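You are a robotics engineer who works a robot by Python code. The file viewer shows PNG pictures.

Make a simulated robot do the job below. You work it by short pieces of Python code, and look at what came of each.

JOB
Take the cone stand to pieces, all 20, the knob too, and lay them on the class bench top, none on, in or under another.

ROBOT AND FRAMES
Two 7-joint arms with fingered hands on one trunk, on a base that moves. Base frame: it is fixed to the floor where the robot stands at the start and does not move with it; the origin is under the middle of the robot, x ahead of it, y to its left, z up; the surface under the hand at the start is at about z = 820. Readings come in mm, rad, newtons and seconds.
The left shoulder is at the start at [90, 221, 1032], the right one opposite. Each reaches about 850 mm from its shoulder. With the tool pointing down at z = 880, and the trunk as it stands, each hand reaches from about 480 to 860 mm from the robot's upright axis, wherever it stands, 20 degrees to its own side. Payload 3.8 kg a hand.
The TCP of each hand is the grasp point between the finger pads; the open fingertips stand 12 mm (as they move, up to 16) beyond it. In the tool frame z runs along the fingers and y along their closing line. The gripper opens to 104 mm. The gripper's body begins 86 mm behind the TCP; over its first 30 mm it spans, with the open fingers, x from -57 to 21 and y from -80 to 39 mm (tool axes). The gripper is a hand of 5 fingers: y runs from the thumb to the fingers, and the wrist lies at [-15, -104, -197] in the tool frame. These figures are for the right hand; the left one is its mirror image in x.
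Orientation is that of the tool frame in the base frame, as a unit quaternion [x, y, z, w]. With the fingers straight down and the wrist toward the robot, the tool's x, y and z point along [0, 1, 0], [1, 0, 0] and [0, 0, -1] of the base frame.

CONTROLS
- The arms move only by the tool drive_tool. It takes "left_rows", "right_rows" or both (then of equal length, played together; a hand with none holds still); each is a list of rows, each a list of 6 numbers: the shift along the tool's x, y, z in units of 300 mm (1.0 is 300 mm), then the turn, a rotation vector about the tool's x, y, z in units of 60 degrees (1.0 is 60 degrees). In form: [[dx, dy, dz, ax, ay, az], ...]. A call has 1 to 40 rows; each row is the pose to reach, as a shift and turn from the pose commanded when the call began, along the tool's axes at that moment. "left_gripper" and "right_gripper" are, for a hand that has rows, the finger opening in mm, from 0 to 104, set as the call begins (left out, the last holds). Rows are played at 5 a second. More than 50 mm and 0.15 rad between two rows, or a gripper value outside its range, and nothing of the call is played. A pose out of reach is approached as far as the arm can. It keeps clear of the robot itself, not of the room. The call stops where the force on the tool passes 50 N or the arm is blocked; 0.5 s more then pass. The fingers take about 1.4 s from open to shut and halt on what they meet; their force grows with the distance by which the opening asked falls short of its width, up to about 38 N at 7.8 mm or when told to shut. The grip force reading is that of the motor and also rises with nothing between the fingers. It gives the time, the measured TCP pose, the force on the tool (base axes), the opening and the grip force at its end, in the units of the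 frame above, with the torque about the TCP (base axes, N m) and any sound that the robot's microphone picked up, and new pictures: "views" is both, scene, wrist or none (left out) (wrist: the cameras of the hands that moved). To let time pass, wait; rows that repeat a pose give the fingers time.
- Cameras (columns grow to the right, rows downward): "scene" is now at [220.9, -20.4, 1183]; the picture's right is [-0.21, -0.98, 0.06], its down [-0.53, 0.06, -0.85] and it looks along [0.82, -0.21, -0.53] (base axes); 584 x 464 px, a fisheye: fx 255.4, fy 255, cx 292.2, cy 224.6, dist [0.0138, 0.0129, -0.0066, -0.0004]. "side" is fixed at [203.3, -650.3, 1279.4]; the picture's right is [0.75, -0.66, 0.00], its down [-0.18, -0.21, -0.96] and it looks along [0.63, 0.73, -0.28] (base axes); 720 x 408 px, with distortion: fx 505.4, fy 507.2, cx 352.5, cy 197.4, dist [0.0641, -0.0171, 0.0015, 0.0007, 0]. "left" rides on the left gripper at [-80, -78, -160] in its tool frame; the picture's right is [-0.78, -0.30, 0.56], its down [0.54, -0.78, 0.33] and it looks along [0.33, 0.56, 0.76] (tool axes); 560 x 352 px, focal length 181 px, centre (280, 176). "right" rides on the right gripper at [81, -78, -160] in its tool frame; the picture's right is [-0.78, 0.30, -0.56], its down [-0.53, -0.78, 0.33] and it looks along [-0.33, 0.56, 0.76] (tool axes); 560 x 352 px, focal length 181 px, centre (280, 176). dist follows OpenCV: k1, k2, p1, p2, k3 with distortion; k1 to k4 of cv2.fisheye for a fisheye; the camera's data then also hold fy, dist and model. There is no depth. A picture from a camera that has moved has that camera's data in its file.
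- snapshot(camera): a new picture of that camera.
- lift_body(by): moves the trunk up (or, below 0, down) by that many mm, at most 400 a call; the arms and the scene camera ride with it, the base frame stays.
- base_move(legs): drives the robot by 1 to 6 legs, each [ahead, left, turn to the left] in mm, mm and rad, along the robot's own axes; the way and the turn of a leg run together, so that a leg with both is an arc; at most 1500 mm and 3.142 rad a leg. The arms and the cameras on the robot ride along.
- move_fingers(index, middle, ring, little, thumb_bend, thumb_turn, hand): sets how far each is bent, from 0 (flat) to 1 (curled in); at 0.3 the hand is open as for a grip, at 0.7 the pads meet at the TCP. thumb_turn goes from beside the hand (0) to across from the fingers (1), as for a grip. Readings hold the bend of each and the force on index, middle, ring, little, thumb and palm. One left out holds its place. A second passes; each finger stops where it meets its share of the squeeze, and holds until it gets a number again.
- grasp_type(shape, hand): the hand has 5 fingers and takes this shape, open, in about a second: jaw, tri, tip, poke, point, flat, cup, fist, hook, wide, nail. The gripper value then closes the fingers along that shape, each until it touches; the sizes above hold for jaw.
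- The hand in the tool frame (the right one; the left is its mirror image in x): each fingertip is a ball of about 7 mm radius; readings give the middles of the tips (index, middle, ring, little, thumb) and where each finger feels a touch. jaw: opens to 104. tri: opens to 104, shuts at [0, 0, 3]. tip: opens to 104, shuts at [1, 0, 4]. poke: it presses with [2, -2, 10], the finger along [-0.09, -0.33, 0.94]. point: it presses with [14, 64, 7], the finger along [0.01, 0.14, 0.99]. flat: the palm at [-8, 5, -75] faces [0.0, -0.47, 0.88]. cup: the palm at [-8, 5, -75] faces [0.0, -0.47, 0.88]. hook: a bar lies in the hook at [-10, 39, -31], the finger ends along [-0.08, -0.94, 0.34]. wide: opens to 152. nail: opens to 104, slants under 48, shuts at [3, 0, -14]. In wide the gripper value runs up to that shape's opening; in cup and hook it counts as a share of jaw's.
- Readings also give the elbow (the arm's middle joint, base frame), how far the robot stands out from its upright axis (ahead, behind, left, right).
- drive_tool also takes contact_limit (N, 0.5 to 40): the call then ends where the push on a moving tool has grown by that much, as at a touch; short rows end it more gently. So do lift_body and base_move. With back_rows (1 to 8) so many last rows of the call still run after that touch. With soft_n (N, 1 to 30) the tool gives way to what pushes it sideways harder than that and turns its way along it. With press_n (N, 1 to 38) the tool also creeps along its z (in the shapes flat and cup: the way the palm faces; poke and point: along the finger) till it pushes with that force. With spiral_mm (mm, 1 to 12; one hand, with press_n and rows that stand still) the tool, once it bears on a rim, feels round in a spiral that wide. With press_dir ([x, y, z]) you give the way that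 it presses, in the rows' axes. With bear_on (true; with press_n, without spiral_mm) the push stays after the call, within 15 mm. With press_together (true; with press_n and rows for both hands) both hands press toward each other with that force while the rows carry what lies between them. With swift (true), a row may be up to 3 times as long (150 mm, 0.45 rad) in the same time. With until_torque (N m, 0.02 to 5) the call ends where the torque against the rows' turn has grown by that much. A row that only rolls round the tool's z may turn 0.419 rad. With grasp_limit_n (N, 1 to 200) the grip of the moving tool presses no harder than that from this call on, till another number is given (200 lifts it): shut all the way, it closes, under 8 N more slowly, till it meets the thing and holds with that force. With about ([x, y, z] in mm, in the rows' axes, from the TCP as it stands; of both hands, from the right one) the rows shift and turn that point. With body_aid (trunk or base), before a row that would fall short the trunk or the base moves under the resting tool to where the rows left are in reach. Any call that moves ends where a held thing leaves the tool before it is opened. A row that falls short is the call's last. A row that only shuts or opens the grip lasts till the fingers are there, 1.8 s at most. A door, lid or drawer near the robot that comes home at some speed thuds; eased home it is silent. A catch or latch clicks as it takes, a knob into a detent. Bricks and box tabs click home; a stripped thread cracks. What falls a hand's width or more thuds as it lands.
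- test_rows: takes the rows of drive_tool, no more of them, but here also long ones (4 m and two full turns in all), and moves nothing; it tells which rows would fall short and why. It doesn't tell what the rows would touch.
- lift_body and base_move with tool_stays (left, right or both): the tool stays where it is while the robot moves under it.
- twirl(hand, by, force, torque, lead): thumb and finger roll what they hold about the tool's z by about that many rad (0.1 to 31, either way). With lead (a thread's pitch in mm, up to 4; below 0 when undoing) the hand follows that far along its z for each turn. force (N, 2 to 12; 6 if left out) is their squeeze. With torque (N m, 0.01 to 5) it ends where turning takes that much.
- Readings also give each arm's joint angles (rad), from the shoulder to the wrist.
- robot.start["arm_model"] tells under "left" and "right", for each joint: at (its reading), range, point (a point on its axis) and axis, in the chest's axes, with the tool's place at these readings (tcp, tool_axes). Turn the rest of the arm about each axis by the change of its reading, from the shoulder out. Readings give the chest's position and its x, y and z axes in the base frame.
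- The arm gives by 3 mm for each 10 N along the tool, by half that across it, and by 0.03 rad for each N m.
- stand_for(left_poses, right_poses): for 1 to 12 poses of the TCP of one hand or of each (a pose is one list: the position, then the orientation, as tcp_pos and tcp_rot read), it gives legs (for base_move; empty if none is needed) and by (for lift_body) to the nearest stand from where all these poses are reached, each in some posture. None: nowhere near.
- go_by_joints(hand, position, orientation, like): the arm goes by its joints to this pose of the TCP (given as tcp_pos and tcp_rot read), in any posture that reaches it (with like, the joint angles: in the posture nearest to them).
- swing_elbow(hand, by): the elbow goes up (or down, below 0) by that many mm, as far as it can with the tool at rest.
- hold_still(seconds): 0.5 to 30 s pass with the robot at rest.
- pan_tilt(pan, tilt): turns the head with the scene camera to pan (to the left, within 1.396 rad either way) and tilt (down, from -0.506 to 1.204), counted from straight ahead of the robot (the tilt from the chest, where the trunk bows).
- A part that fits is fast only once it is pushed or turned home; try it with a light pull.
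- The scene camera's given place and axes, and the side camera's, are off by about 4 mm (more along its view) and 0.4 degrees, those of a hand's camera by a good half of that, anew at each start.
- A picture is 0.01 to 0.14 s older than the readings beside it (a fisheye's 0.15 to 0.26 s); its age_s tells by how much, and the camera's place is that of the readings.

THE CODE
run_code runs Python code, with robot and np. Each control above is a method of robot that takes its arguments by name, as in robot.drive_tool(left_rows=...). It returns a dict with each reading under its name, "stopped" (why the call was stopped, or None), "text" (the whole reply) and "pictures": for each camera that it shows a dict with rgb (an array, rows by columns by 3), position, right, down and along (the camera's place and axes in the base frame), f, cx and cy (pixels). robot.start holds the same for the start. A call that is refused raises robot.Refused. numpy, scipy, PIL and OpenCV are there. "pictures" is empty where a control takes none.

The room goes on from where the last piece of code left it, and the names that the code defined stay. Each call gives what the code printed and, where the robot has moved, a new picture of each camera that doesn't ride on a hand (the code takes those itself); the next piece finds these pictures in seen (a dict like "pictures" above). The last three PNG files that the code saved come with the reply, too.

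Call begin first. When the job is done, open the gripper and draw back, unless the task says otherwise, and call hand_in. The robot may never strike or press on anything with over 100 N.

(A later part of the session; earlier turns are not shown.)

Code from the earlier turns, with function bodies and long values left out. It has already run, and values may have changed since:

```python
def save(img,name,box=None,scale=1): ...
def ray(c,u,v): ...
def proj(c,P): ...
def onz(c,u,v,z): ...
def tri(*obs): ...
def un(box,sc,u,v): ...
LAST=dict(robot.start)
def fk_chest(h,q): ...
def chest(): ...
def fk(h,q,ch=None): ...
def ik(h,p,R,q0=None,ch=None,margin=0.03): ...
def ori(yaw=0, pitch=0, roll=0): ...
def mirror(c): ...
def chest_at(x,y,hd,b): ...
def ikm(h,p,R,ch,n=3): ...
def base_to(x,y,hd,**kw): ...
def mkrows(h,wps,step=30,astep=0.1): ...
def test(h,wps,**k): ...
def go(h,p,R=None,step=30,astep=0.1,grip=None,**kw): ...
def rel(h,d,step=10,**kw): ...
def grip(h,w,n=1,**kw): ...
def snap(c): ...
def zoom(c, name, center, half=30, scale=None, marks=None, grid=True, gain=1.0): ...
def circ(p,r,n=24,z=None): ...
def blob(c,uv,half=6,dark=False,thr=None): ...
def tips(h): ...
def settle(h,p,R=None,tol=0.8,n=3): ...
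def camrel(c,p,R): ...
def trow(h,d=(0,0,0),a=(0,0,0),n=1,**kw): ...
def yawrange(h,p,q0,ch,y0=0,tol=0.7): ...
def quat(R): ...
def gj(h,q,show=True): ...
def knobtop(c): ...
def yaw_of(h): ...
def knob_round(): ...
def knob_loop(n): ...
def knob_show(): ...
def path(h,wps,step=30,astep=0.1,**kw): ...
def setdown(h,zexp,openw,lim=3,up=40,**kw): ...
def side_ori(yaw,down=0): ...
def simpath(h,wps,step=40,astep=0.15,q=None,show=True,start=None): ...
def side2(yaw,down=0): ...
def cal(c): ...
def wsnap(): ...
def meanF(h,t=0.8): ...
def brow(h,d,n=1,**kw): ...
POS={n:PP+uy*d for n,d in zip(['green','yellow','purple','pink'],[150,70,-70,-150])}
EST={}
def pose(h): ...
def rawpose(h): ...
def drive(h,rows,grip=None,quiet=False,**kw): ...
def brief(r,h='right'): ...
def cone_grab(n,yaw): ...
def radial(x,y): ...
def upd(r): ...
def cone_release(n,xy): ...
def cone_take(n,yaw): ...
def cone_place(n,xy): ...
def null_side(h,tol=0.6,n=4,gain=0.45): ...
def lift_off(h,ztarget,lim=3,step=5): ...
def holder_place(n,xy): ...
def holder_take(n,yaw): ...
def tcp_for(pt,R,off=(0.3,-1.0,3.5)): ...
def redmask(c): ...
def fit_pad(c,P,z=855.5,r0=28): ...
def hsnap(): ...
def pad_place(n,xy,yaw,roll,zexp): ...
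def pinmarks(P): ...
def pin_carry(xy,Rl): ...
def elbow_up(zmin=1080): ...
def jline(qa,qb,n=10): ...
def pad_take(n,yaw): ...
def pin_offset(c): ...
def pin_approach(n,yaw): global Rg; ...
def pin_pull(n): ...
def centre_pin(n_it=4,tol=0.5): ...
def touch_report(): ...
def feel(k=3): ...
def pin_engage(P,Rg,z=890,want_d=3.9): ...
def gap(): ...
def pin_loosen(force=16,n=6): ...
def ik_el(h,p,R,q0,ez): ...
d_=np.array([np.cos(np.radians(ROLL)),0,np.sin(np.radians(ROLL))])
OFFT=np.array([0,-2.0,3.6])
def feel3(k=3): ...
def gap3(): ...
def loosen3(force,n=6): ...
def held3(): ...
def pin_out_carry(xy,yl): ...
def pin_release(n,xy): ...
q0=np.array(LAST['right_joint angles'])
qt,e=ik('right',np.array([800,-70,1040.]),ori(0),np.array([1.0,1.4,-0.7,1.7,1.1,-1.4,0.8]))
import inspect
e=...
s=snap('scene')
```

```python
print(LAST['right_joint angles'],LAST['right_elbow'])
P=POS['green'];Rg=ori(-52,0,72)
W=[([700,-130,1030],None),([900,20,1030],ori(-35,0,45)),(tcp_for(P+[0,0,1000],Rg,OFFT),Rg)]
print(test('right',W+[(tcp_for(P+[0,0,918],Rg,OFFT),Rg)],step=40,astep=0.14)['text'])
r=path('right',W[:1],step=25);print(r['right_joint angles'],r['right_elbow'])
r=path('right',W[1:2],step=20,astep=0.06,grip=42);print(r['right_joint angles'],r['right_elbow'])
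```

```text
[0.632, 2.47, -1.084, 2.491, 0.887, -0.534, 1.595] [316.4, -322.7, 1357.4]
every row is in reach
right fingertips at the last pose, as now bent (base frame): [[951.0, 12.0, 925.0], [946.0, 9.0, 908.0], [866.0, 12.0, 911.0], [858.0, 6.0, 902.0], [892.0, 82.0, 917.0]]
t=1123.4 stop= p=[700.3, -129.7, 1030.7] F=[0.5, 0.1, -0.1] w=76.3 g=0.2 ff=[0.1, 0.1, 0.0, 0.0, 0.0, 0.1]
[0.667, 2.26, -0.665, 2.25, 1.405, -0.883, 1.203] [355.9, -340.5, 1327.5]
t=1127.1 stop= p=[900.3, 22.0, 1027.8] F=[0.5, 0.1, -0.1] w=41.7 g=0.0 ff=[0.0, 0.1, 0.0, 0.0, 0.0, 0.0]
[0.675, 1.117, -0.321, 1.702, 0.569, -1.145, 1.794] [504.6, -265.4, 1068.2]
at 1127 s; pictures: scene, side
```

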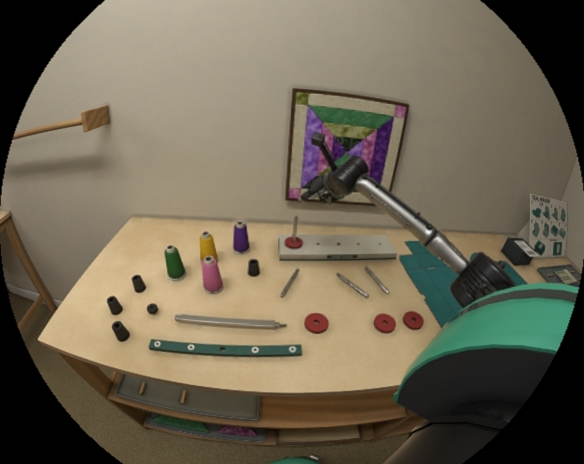

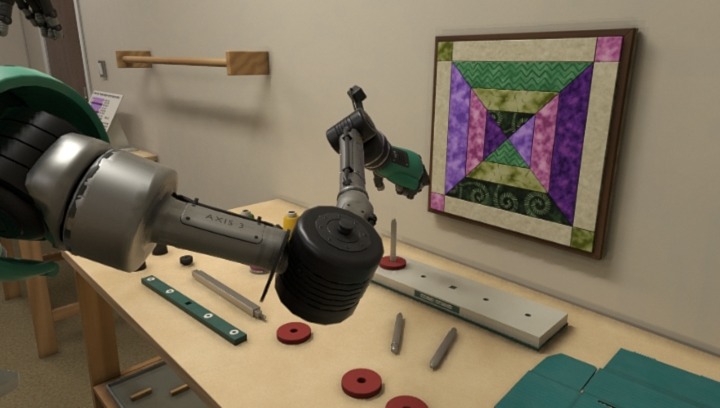

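```python
r=go('right',tcp_for(P+[0,0,1000],Rg,OFFT),Rg,step=15,astep=0.05,grip=42);print(r['right_joint angles'],r['right_elbow'])
r=go('right',tcp_for(P+[0,0,970],Rg,OFFT),Rg,step=6,contact_limit=2.5);print(r['right_joint angles'],r['right_elbow'])
c=hsnap();zoom(c,'a.png',(275,215),55,marks=pinmarks(P),gain=1.3)
print(tips('right'))
```

```text
t=1129.9 stop= p=[918.3, 41.9, 1000.9] F=[1.7, 0.2, 0.5] w=41.7 g=0.1 ff=[0.0, 0.0, 0.0, 0.0, 0.0, 0.1]
[0.469, 0.852, -0.267, 1.705, -0.183, -1.0, 2.484] [480.6, -228.6, 990.3]
t=1131.5 stop= p=[918.8, 43.8, 971.1] F=[0.4, -0.5, 0.4] w=41.7 g=0.0 ff=[0.0, 0.0, 0.0, 0.0, 0.0, 0.0]
[0.436, 0.808, -0.269, 1.658, -0.257, -0.955, 2.532] [470.9, -223.9, 980.3]
a.png origin (220, 160) scale 8
[[940.79  24.55 976.93]
 [936.82  21.36 960.92]
 [867.14  11.33 963.26]
 [858.42   5.42 955.84]
 [902.49  68.12 969.91]]
at 1132 s; pictures: scene, side, a.png
```

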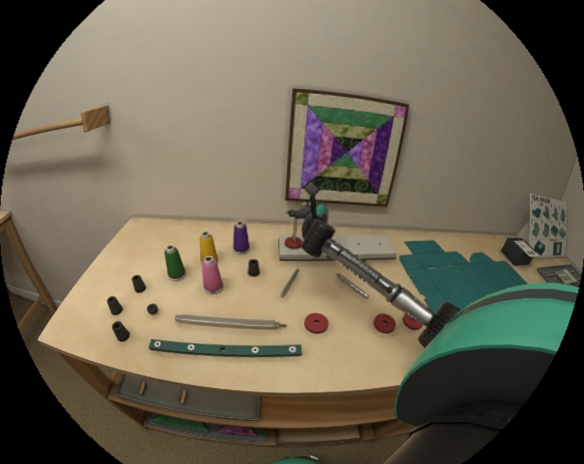

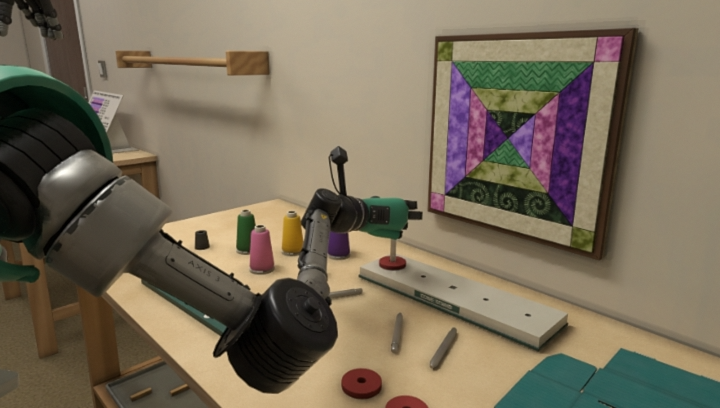

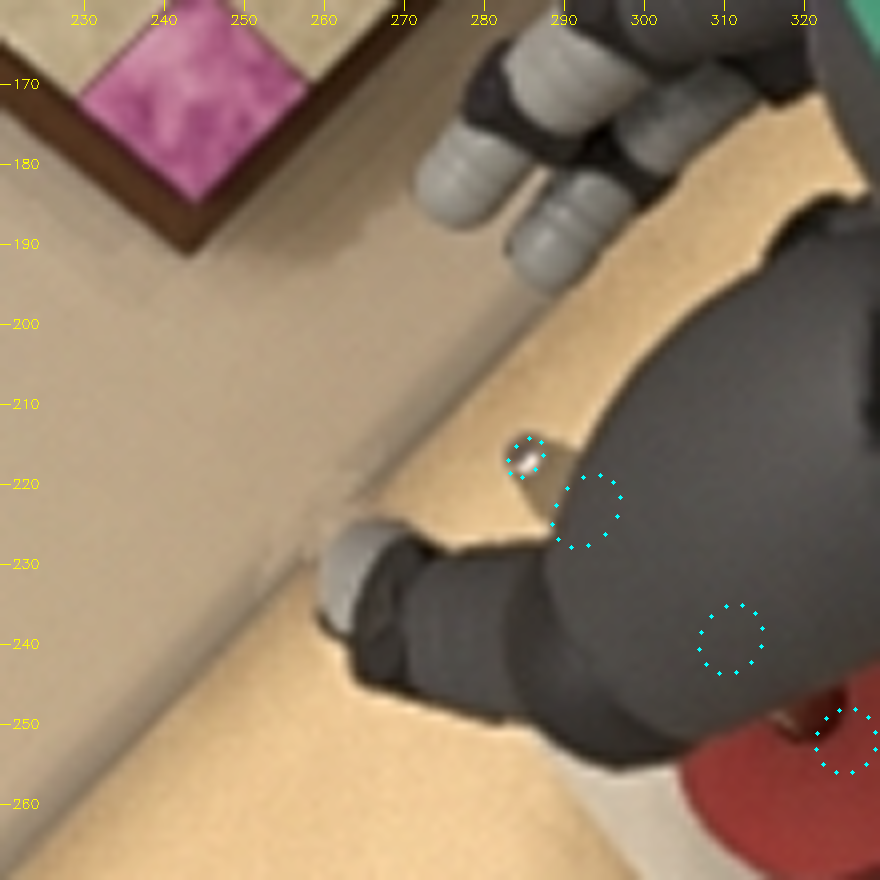

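```python
r=go('right',tcp_for(P+[0,0,918],Rg,OFFT),Rg,step=5,contact_limit=2.5);print(r['right_joint angles'],r['right_elbow'])
assert not r['stopped']
c=hsnap();zoom(c,'a.png',(275,205),55,marks=pinmarks(P),gain=1.3)
r=grip('right',0,n=6,grasp_limit_n=5);feel3()
c=hsnap();zoom(c,'b.png',(275,205),55,marks=pinmarks(P),gain=1.3)
```

```text
t=1134.1 stop= p=[918.2, 43.0, 919.1] F=[-0.8, 0.2, -0.3] w=41.7 g=0.2 ff=[0.0, 0.0, 0.0, 0.0, 0.1, 0.0]
[0.394, 0.747, -0.29, 1.562, -0.387, -0.866, 2.634] [458.3, -215.3, 962.6]
a.png origin (220, 150) scale 8
t=1137.0 stop= p=[918.4, 42.5, 919.4] F=[0.08, -0.36, -0.06] w=5.0 g=5.2 ff=[2.6, 3.2, 0.1, 0.1, 5.0, 0.0]
    touch=[[7.7, 3.7, 2.6], [-8.1, 6.0, 5.7], None, None, [1.4, -7.4, 3.1]]
  touch [[8.2, 3.8, 3.2], [-8.1, 5.0, 5.8], [0.8, -7.0, 3.1]] tips [[9.0, 9.1, 3.2], [-9.1, 10.5, 3.3], [1.1, -12.6, 3.2]] 
  d abs [5.6 3.  3.2] d tips [5.8 0.3 3.4] w 5.0 F [0.29, -0.82, 0.23] [2.7, 3.3, 0.0, 0.0, 5.2, 0.1]
b.png origin (220, 150) scale 8
at 1139 s; pictures: scene, side, a.png, b.png
```

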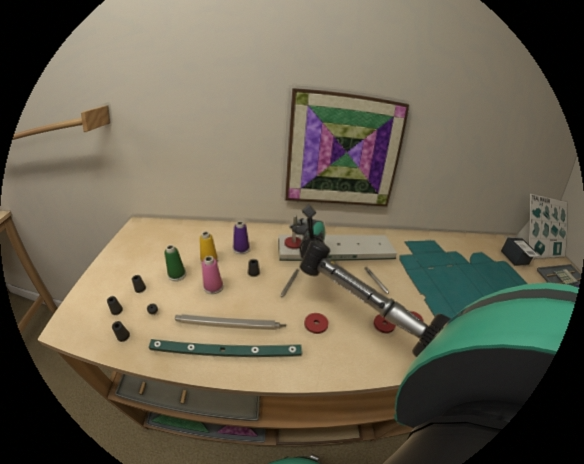

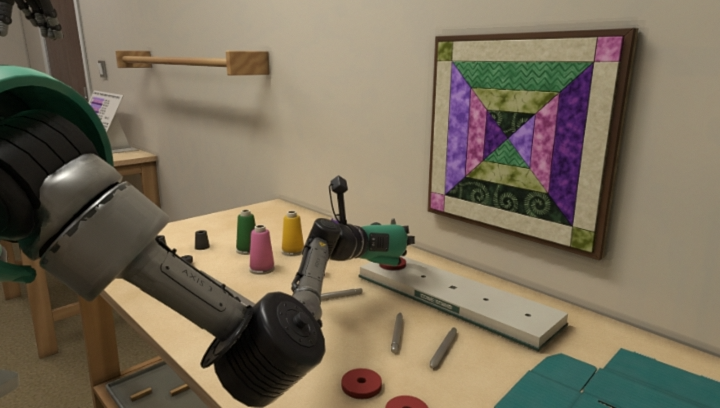

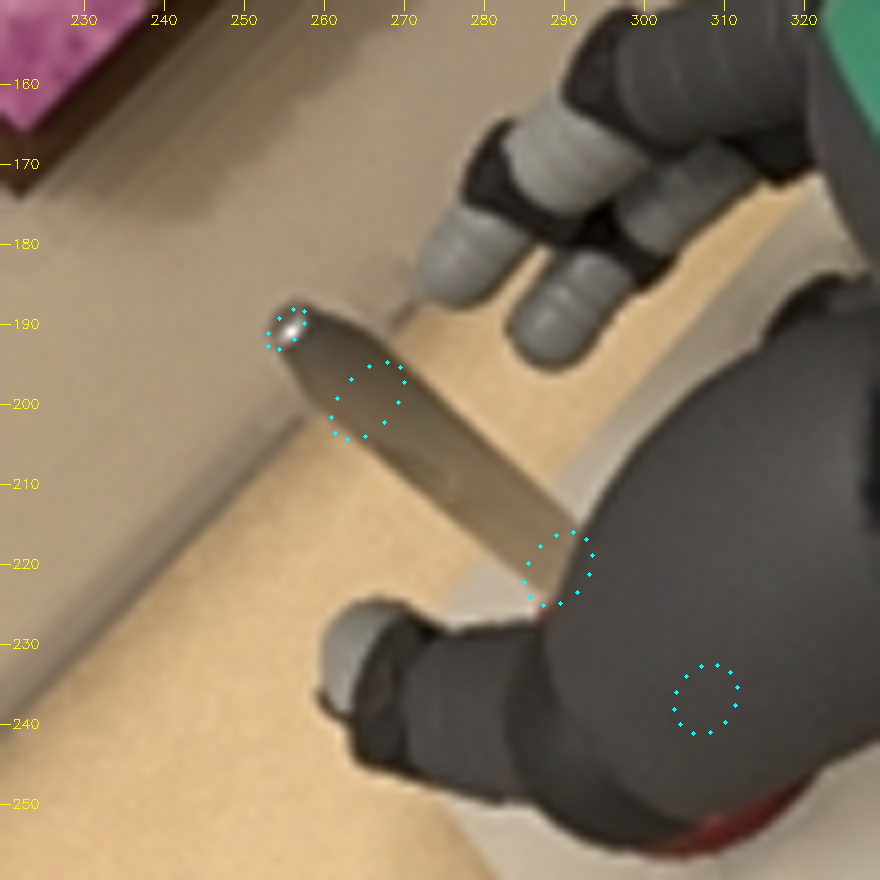

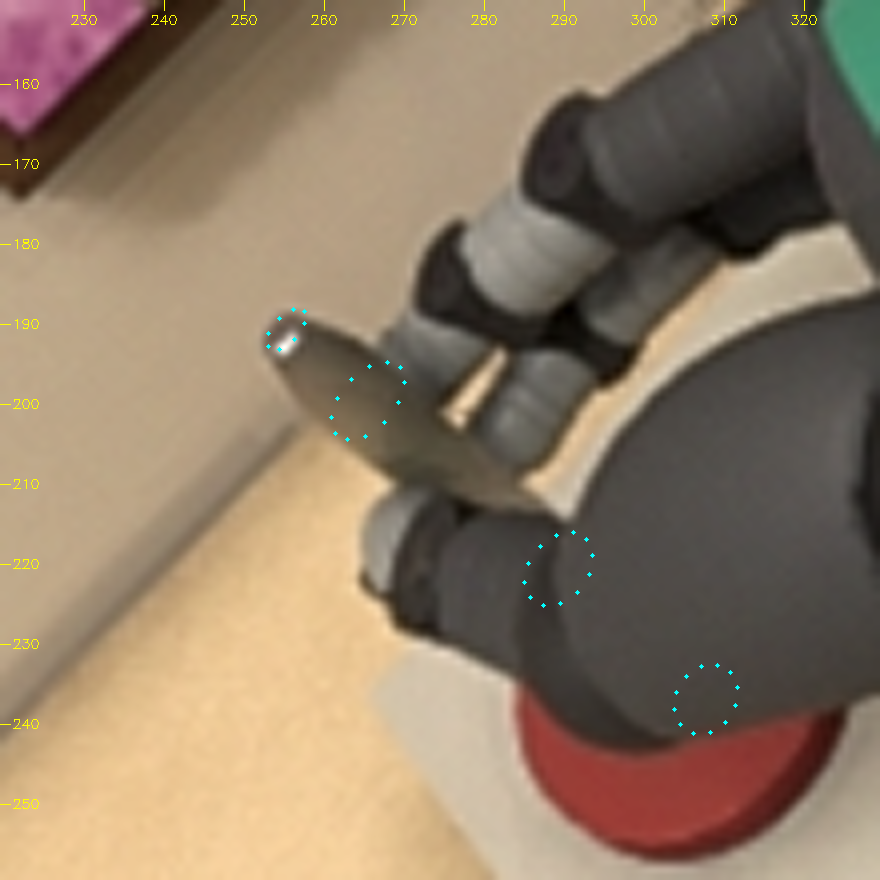

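```python
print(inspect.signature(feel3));T,ft=feel3(5)
print(gap3())
```

```text
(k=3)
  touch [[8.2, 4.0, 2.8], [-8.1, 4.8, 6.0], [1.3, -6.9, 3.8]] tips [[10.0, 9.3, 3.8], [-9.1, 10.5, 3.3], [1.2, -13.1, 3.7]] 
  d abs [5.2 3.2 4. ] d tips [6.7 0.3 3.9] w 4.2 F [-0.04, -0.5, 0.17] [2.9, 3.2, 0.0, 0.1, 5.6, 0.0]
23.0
at 1141 s; pictures: scene, side
```

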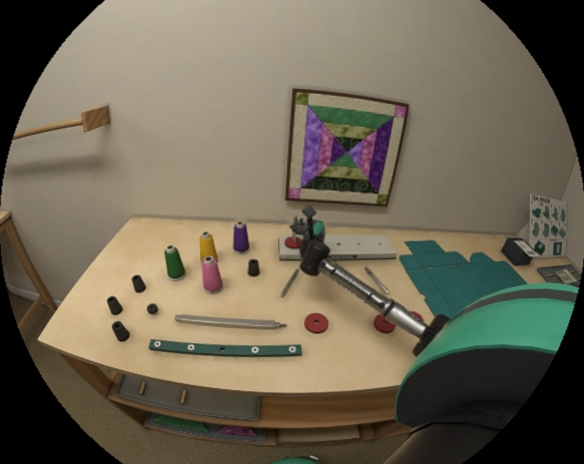

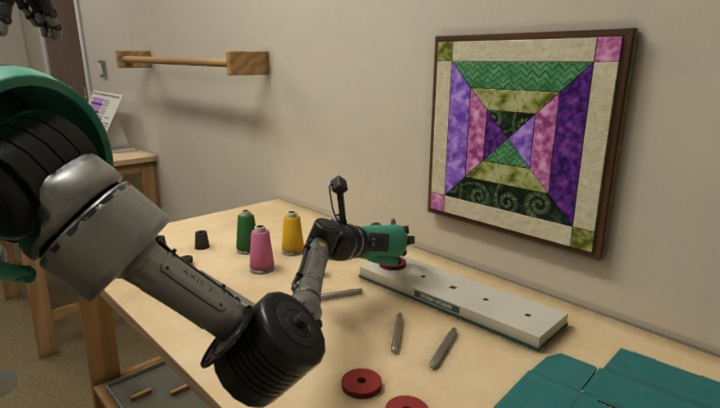

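```python
grip('right',26,n=5,quiet=True)
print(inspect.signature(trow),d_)
r=trow('right',d_*1.0,n=3)
r=grip('right',0,n=6,grasp_limit_n=5);feel3(5);print(gap3())
```

```text
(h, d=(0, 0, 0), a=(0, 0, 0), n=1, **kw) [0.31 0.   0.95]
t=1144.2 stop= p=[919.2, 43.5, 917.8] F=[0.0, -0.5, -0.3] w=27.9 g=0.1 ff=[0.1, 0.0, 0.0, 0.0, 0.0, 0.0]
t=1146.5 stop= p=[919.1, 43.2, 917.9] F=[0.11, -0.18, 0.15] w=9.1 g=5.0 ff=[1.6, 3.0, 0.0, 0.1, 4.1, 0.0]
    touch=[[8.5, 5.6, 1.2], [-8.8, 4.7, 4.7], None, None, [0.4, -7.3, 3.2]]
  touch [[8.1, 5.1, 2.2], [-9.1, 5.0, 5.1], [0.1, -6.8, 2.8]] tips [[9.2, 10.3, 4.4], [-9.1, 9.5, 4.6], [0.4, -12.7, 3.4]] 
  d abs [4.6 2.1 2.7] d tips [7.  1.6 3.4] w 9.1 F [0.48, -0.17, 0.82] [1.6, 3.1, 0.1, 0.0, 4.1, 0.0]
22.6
at 1149 s; pictures: scene, side
```

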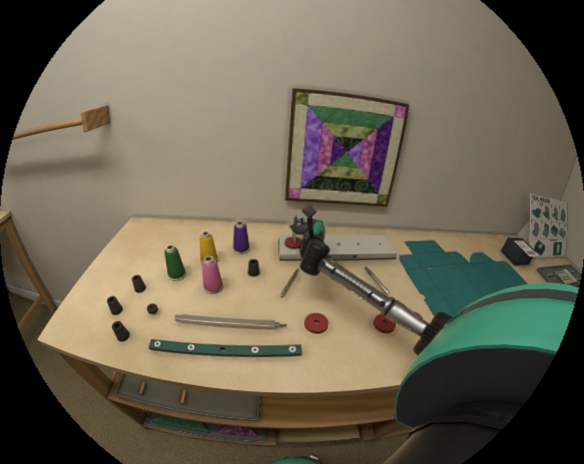

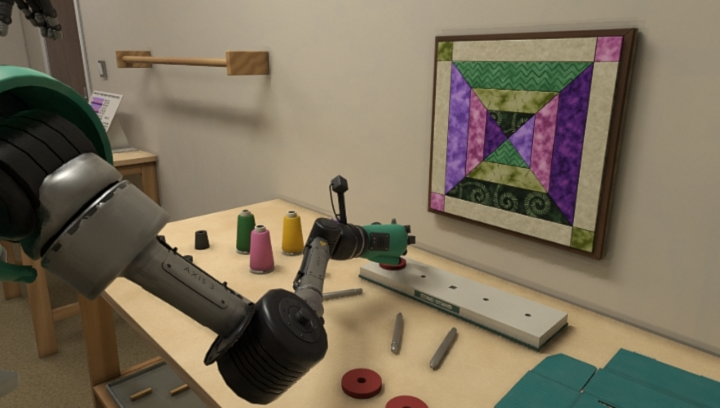

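```python
ok=loosen3(11,7);print(ok);feel3(2)
c=hsnap();zoom(c,'a.png',(275,205),55,marks=pinmarks(P),gain=1.3)
```

```text
touch [[8.1, 4.6, 2.3], [-8.3, 5.3, 5.0], [-0.5, -7.4, 2.6]] tips [[9.6, 9.7, 2.7], [-8.1, 9.8, 3.0], [0.1, -13.0, 2.8]] 
  d abs [4.7 2.2 2.3] d tips [5.5 0.4 2.7] w 9.0 F [0.26, -0.1, 0.4] [3.5, 5.8, 0.1, 0.1, 9.2, 0.1]
[-0.15  0.26 -3.37] [919.1  42.7 918.7] 9.4 20.8
[ 0.05  0.07 -4.42] [919.   42.8 918.9] 9.4 20.8
[ 0.05 -0.44 -7.83] [920.4  43.5 921.2] 7.7 23.0
[-0.59 -0.21 -8.22] [920.3  42.9 922.1] 7.6 23.0
[ 0.09 -0.57 -1.58] [919.7  43.3 926.6] 7.7 22.0
[ 0.09 -0.64 -0.65] [919.7  43.1 926.6] 7.7 22.0
[ 0.31 -0.29 -2.82] [919.7  43.6 929.1] 7.7 22.0
True
  touch [[8.8, 4.4, 2.0], [-8.3, 4.6, 5.2], [0.4, -7.1, 3.4]] tips [[8.5, 8.9, 2.7], [-7.7, 8.8, 4.6], [0.8, -13.2, 3.4]] 
  d abs [4.6 2.4 3.4] d tips [5.2 2.  3.5] w 7.7 F [0.02, -0.63, -2.77] [3.9, 6.1, 0.0, 0.1, 9.1, 0.1]
a.png origin (220, 150) scale 8
at 1160 s; pictures: scene, side, a.png
```

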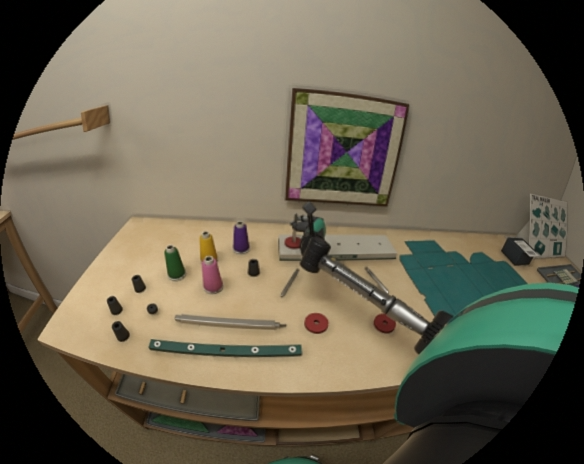

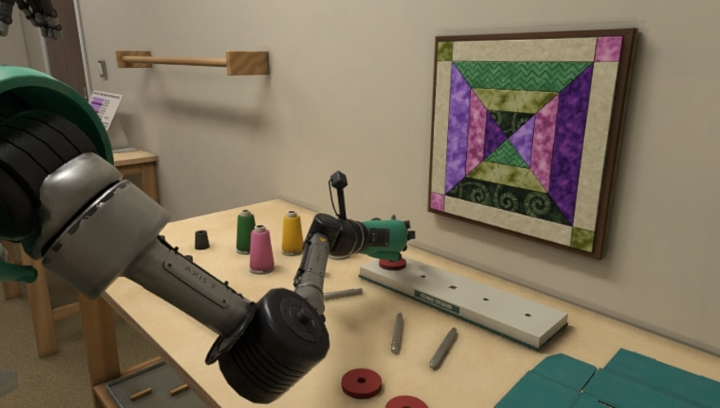

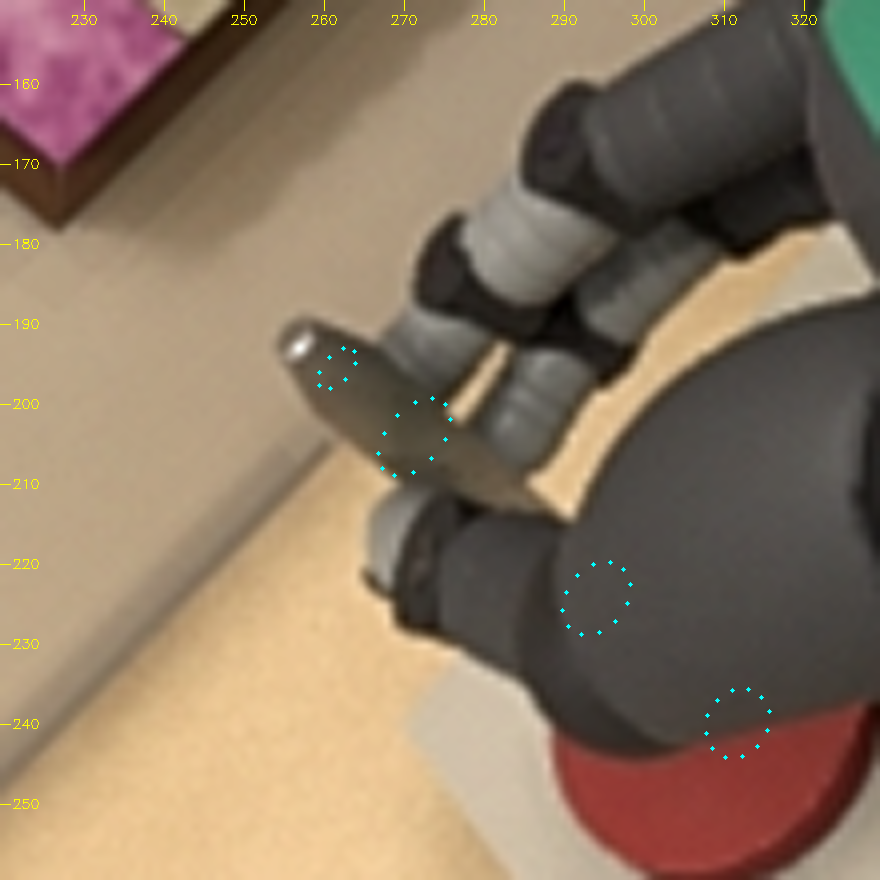

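```python
pin_out_carry((791,-23),-70);feel3(1);print(gap3())
```

```text
HEARD 1164.5 pop
[-0.035, 0.855, -0.021, 2.094, -0.332, -1.093, 2.608] [403.2, -288.0, 975.1]
[0.475, 0.901, -0.255, 1.911, 0.216, -1.84, 2.005] [482.3, -240.4, 1002.5]
t=1172.4 stop= p=[791.7, -24.1, 845.7] F=[0.6, 0.3, -1.5] w=7.7 g=7.8 ff=[2.6, 3.3, 0.0, 0.0, 6.3, 0.0]
    touch=[[8.5, 5.4, 0.5], [-9.2, 4.3, 5.1], None, None, [-1.1, -7.3, 3.6]]
[1.342, 0.764, -1.358, 1.021, 0.908, -1.96, 1.901] [566.0, -129.8, 1092.1]
b.png origin (310, 227) scale 7
  touch [[7.8, 5.5, 0.9], [-8.5, 3.6, 5.0], [-0.5, -6.6, 2.9]] tips [[8.3, 9.9, 2.6], [-8.9, 8.7, 3.9], [-0.9, -11.8, 3.3]] 
  d abs [3.3 2.1 2.6] d tips [5.  1.  2.9] w 7.7 F [-0.41, -0.07, -0.22] [2.6, 3.3, 0.0, 0.1, 6.2, 0.0]
21.1
at 1173 s; pictures: scene, side, a.png, b.png
```

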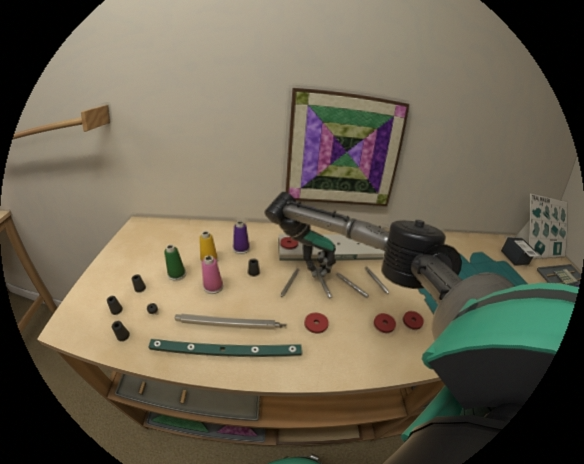

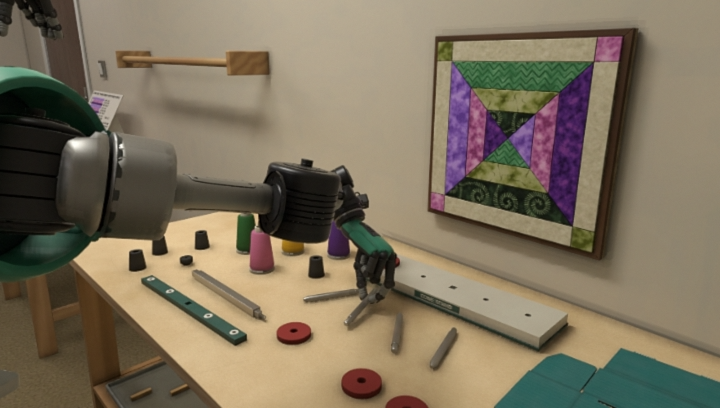

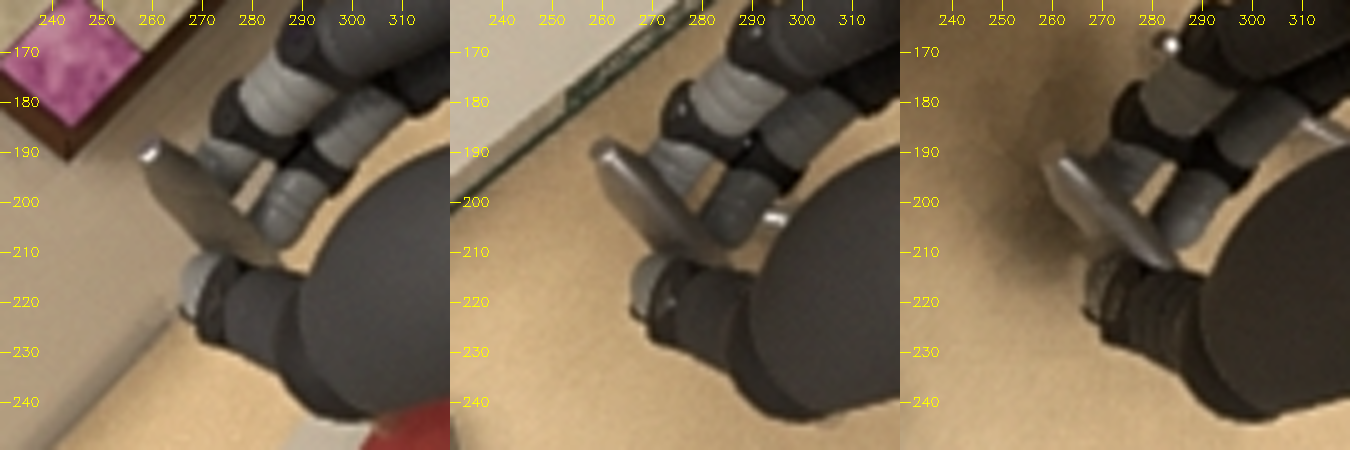

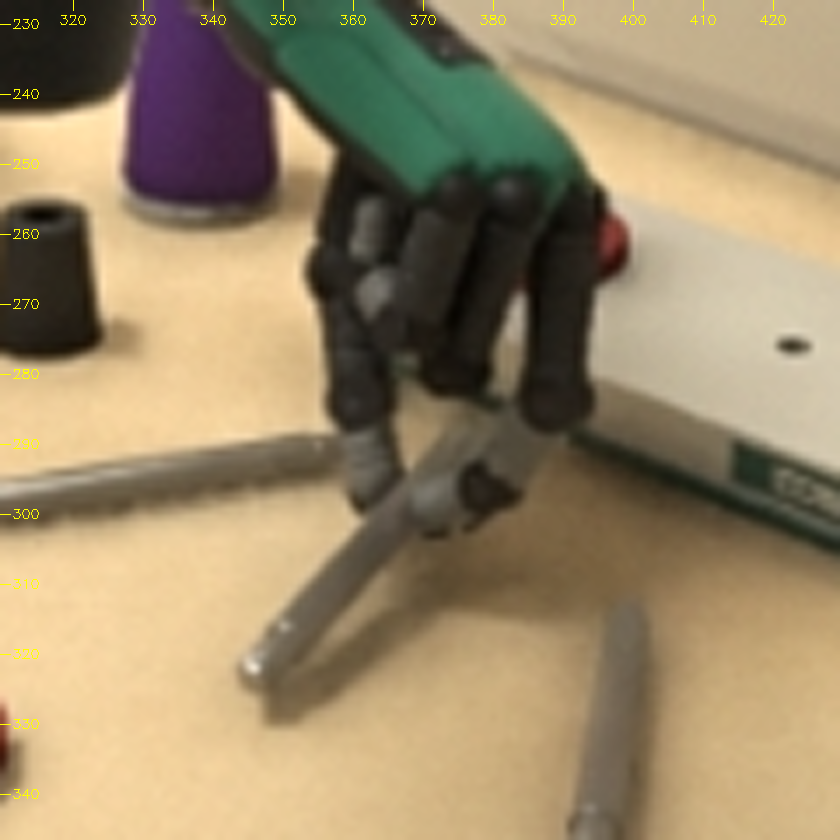

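```python
p,R=pose('right')
r=go('right',[791,-23,846],ori(-70,0,-23),step=5,astep=0.03,contact_limit=2.5)
sd=snap('side');zoom(sd,'c.png',[791,-23,850],50,gain=1.2)
assert held3()
pin_release('green',(765,-33))
```

```text
t=1174.1 stop= p=[789.6, -22.5, 846.5] F=[-0.2, 0.3, 0.6] w=7.7 g=7.6 ff=[2.5, 3.2, 0.1, 0.0, 6.2, 0.0]
    touch=[[7.9, 5.1, 1.8], [-8.7, 4.2, 4.7], None, None, [-1.0, -7.3, 3.5]]
c.png origin (320, 242) scale 9
t=1176.4 stop=stopped in row 6 (right hand): the force on the tool changed by as muc p=[790.3, -22.8, 836.5] F=[-1.1, -0.5, 0.7] w=6.8 g=8.1 ff=[4.9, 2.6, 0.0, 0.0, 6.5, 0.1]
    touch=[[10.4, 6.1, 4.9], [-8.5, 4.7, 5.1], None, None, [0.4, -7.1, 2.7]]
at 1188 s; pictures: scene, side, c.png, a.png, b.png
```

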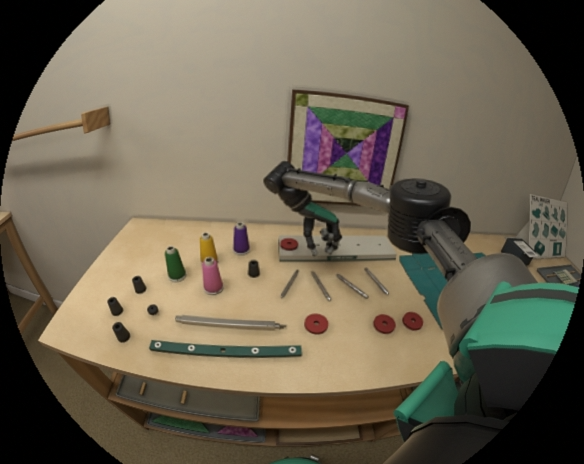

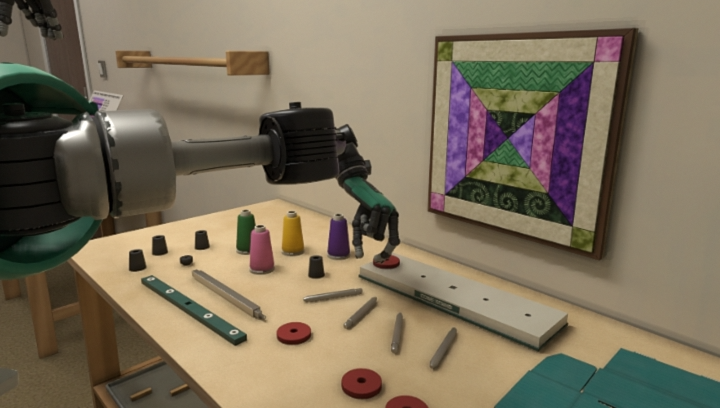

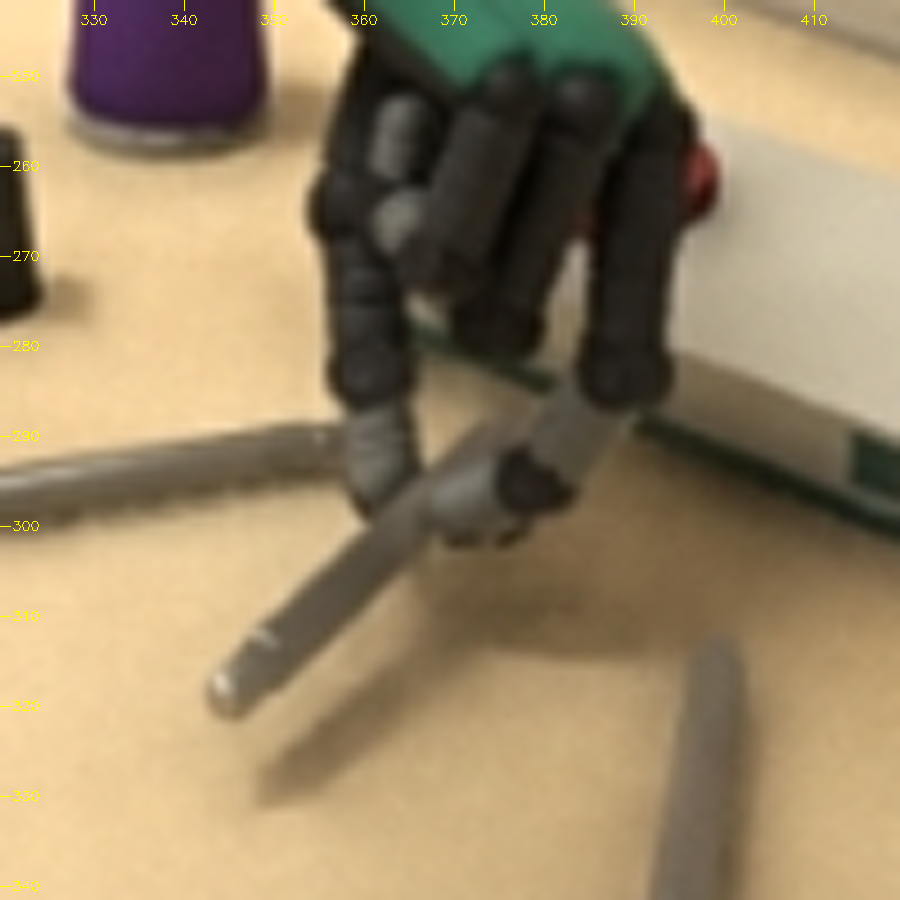

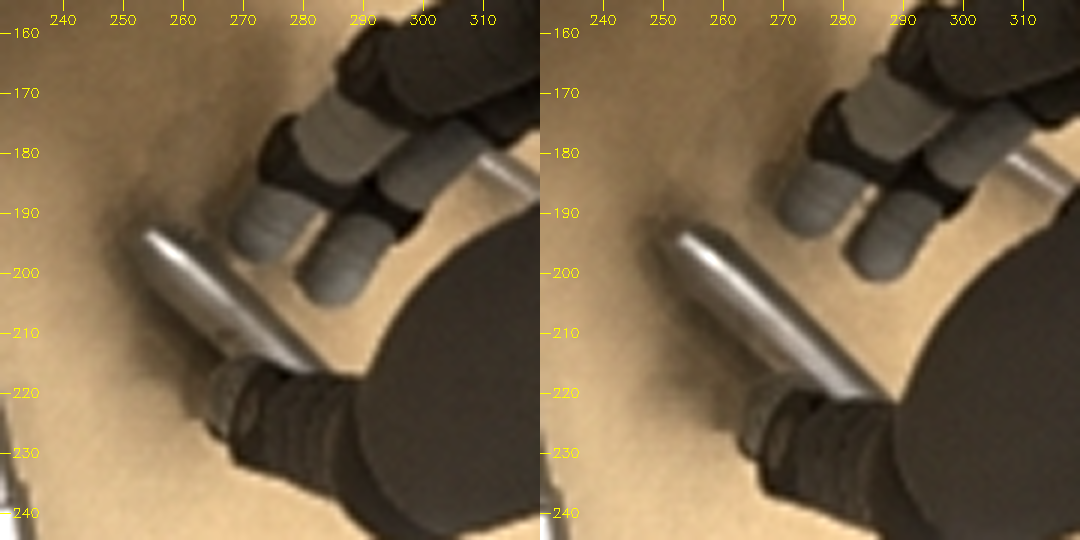

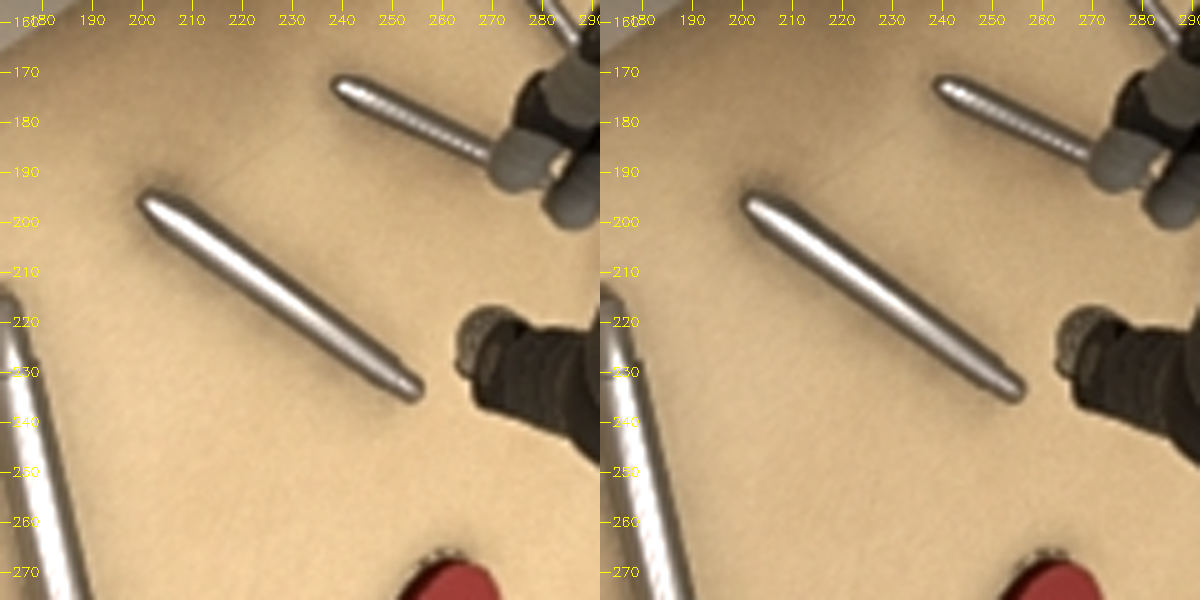

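```python
r=rel('right',[0,0,90],step=25);print(r['right_joint angles'],r['right_elbow'])
qa=np.array(LAST['right_joint angles'])
qb,e=ik('right',[820,10,1040],ori(5),[1.0,1.4,-0.7,1.7,1.1,-1.4,0.8]);print(qb,e)
jline(qa,qb,6)
sd=snap('side');zoom(sd,'a.png',[920,50,850],35,gain=1.1,marks=np.vstack([circ(POS['green']+[0,0,856],27,24)]))
sc=snap('scene');zoom(sc,'b.png',[920,50,850],25,gain=1.1,marks=np.vstack([circ(POS['green']+[0,0,856],27,24)]))
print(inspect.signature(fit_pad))
```

```text
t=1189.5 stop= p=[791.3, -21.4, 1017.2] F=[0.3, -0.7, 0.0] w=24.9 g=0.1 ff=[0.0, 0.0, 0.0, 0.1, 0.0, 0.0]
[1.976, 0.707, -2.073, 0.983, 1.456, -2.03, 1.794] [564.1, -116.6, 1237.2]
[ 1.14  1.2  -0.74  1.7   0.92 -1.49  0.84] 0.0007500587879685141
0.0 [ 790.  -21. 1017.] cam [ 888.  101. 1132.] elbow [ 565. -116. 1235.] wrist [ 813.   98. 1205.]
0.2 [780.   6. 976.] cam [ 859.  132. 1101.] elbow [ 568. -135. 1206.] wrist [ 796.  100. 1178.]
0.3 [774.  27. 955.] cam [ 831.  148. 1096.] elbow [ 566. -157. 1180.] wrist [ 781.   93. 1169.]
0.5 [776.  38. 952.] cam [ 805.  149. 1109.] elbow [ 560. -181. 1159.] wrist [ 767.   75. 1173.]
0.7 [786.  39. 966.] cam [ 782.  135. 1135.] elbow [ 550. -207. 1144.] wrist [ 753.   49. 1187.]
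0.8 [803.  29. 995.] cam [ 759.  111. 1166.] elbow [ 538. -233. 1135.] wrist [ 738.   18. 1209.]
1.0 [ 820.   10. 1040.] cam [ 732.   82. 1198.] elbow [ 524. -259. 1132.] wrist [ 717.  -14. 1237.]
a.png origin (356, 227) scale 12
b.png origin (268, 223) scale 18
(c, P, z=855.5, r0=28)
at 1190 s; pictures: scene, side, a.png, b.png
```

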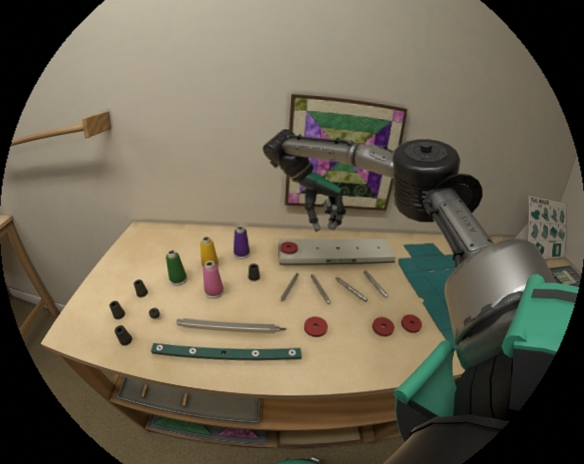

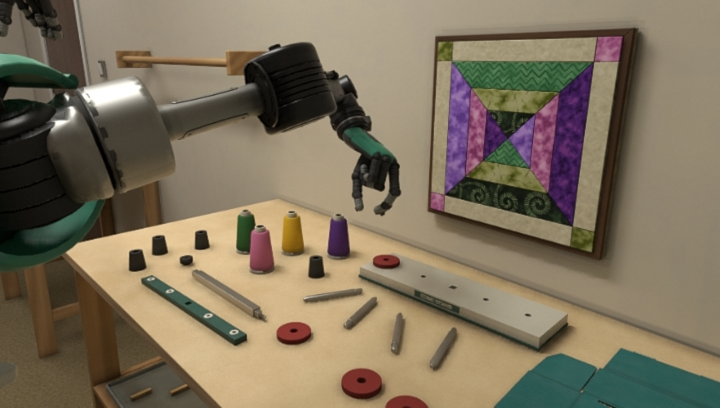

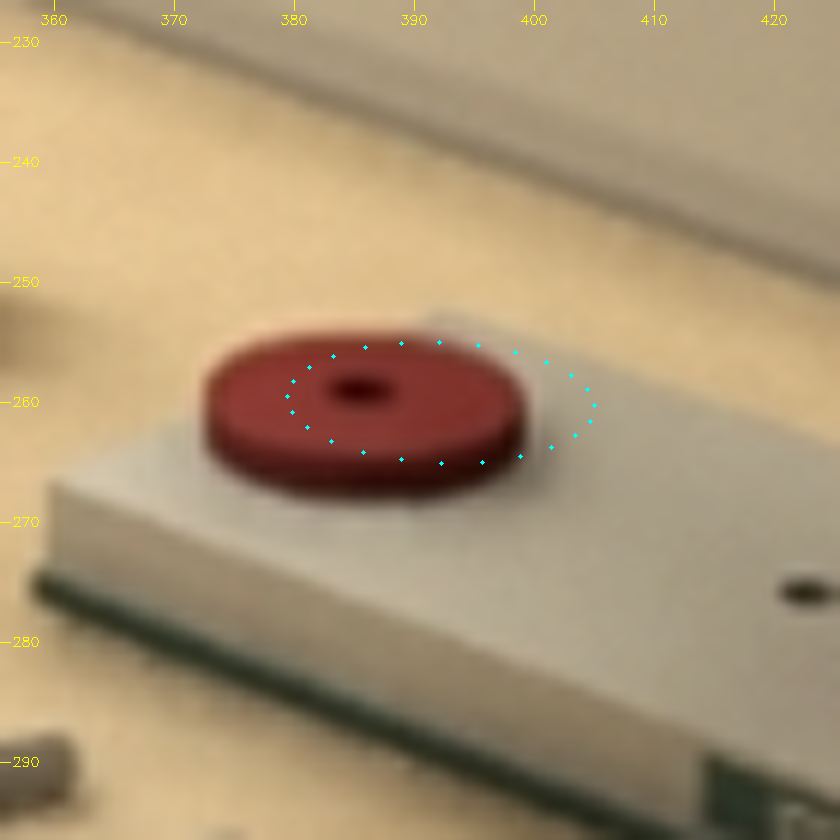

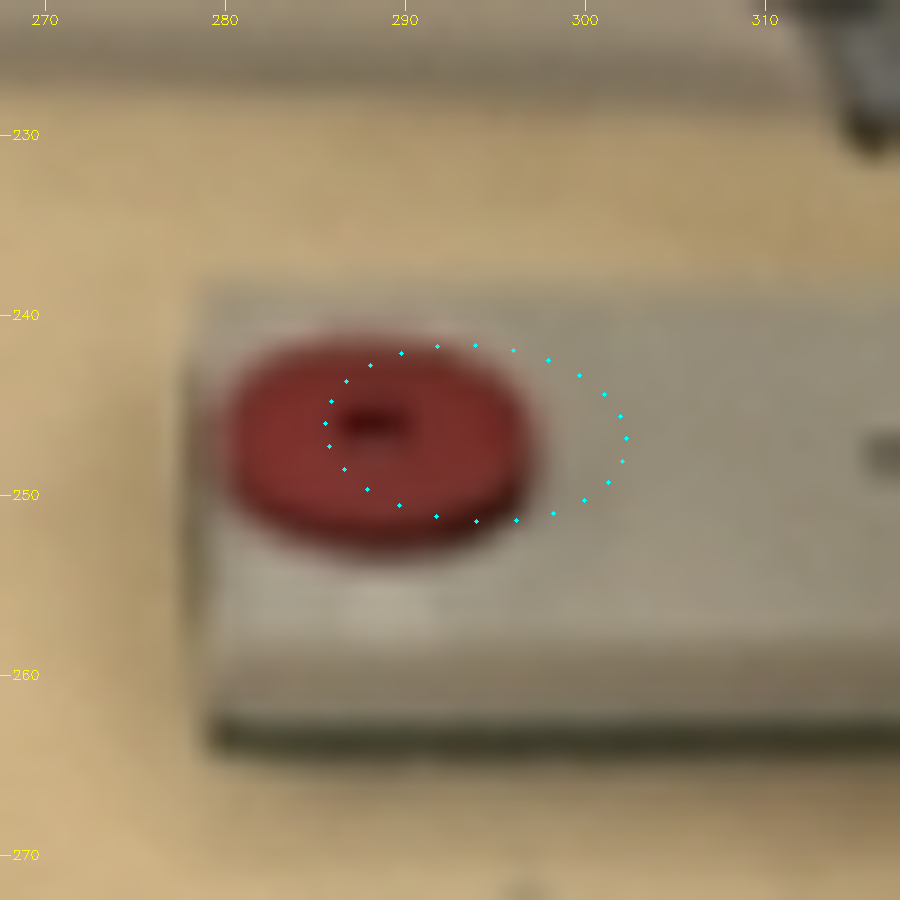

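```python
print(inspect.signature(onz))
print(onz(sd,(385.7,259.3),855.5),onz(sc,(288.4,246.2),855.5))
for f in (0.34,0.67,1.0):
    r=gj('right',qa+(qb-qa)*f)
    assert not r['stopped']
EST.clear()
c=hsnap();Pg=np.array([919.5,63,0])
print(fit_pad(c,Pg))
zoom(c,'a.png',Pg+[0,0,855.5],40,marks=circ(Pg+[0,0,855.5],28,24),gain=1.2)
```

```text
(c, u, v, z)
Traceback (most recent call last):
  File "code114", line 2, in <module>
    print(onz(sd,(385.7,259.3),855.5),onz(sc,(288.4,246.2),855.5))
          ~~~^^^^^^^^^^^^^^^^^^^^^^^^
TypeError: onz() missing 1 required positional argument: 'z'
at 1190 s; pictures: none, as the robot has not moved
```

```python
print(onz(sd,385.7,259.3,855.5),onz(sc,288.4,246.2,855.5))
for f in (0.34,0.67,1.0):
    r=gj('right',qa+(qb-qa)*f)
    assert not r['stopped']
EST.clear()
c=hsnap();Pg=np.array([919.5,63,0])
print(fit_pad(c,Pg))
zoom(c,'a.png',Pg+[0,0,855.5],40,marks=circ(Pg+[0,0,855.5],28,24),gain=1.2)
```

```text
[913.31  58.29 855.5 ] [921.29  63.94 855.5 ]
None [774.2, 26.8, 954.7] [1.66, 0.878, -1.56, 1.234, 1.244, -1.869, 1.466]
None [789.3, 38.0, 963.7] [1.367, 1.025, -1.124, 1.463, 1.065, -1.676, 1.145]
None [822.1, 11.4, 1040.9] [1.122, 1.183, -0.705, 1.698, 0.908, -1.503, 0.831]
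(array([915.72,  61.08,   0.  ]), np.float64(28.375028990666486), 296)
a.png origin (187, 132) scale 11
at 1194 s; pictures: scene, side, a.png
```

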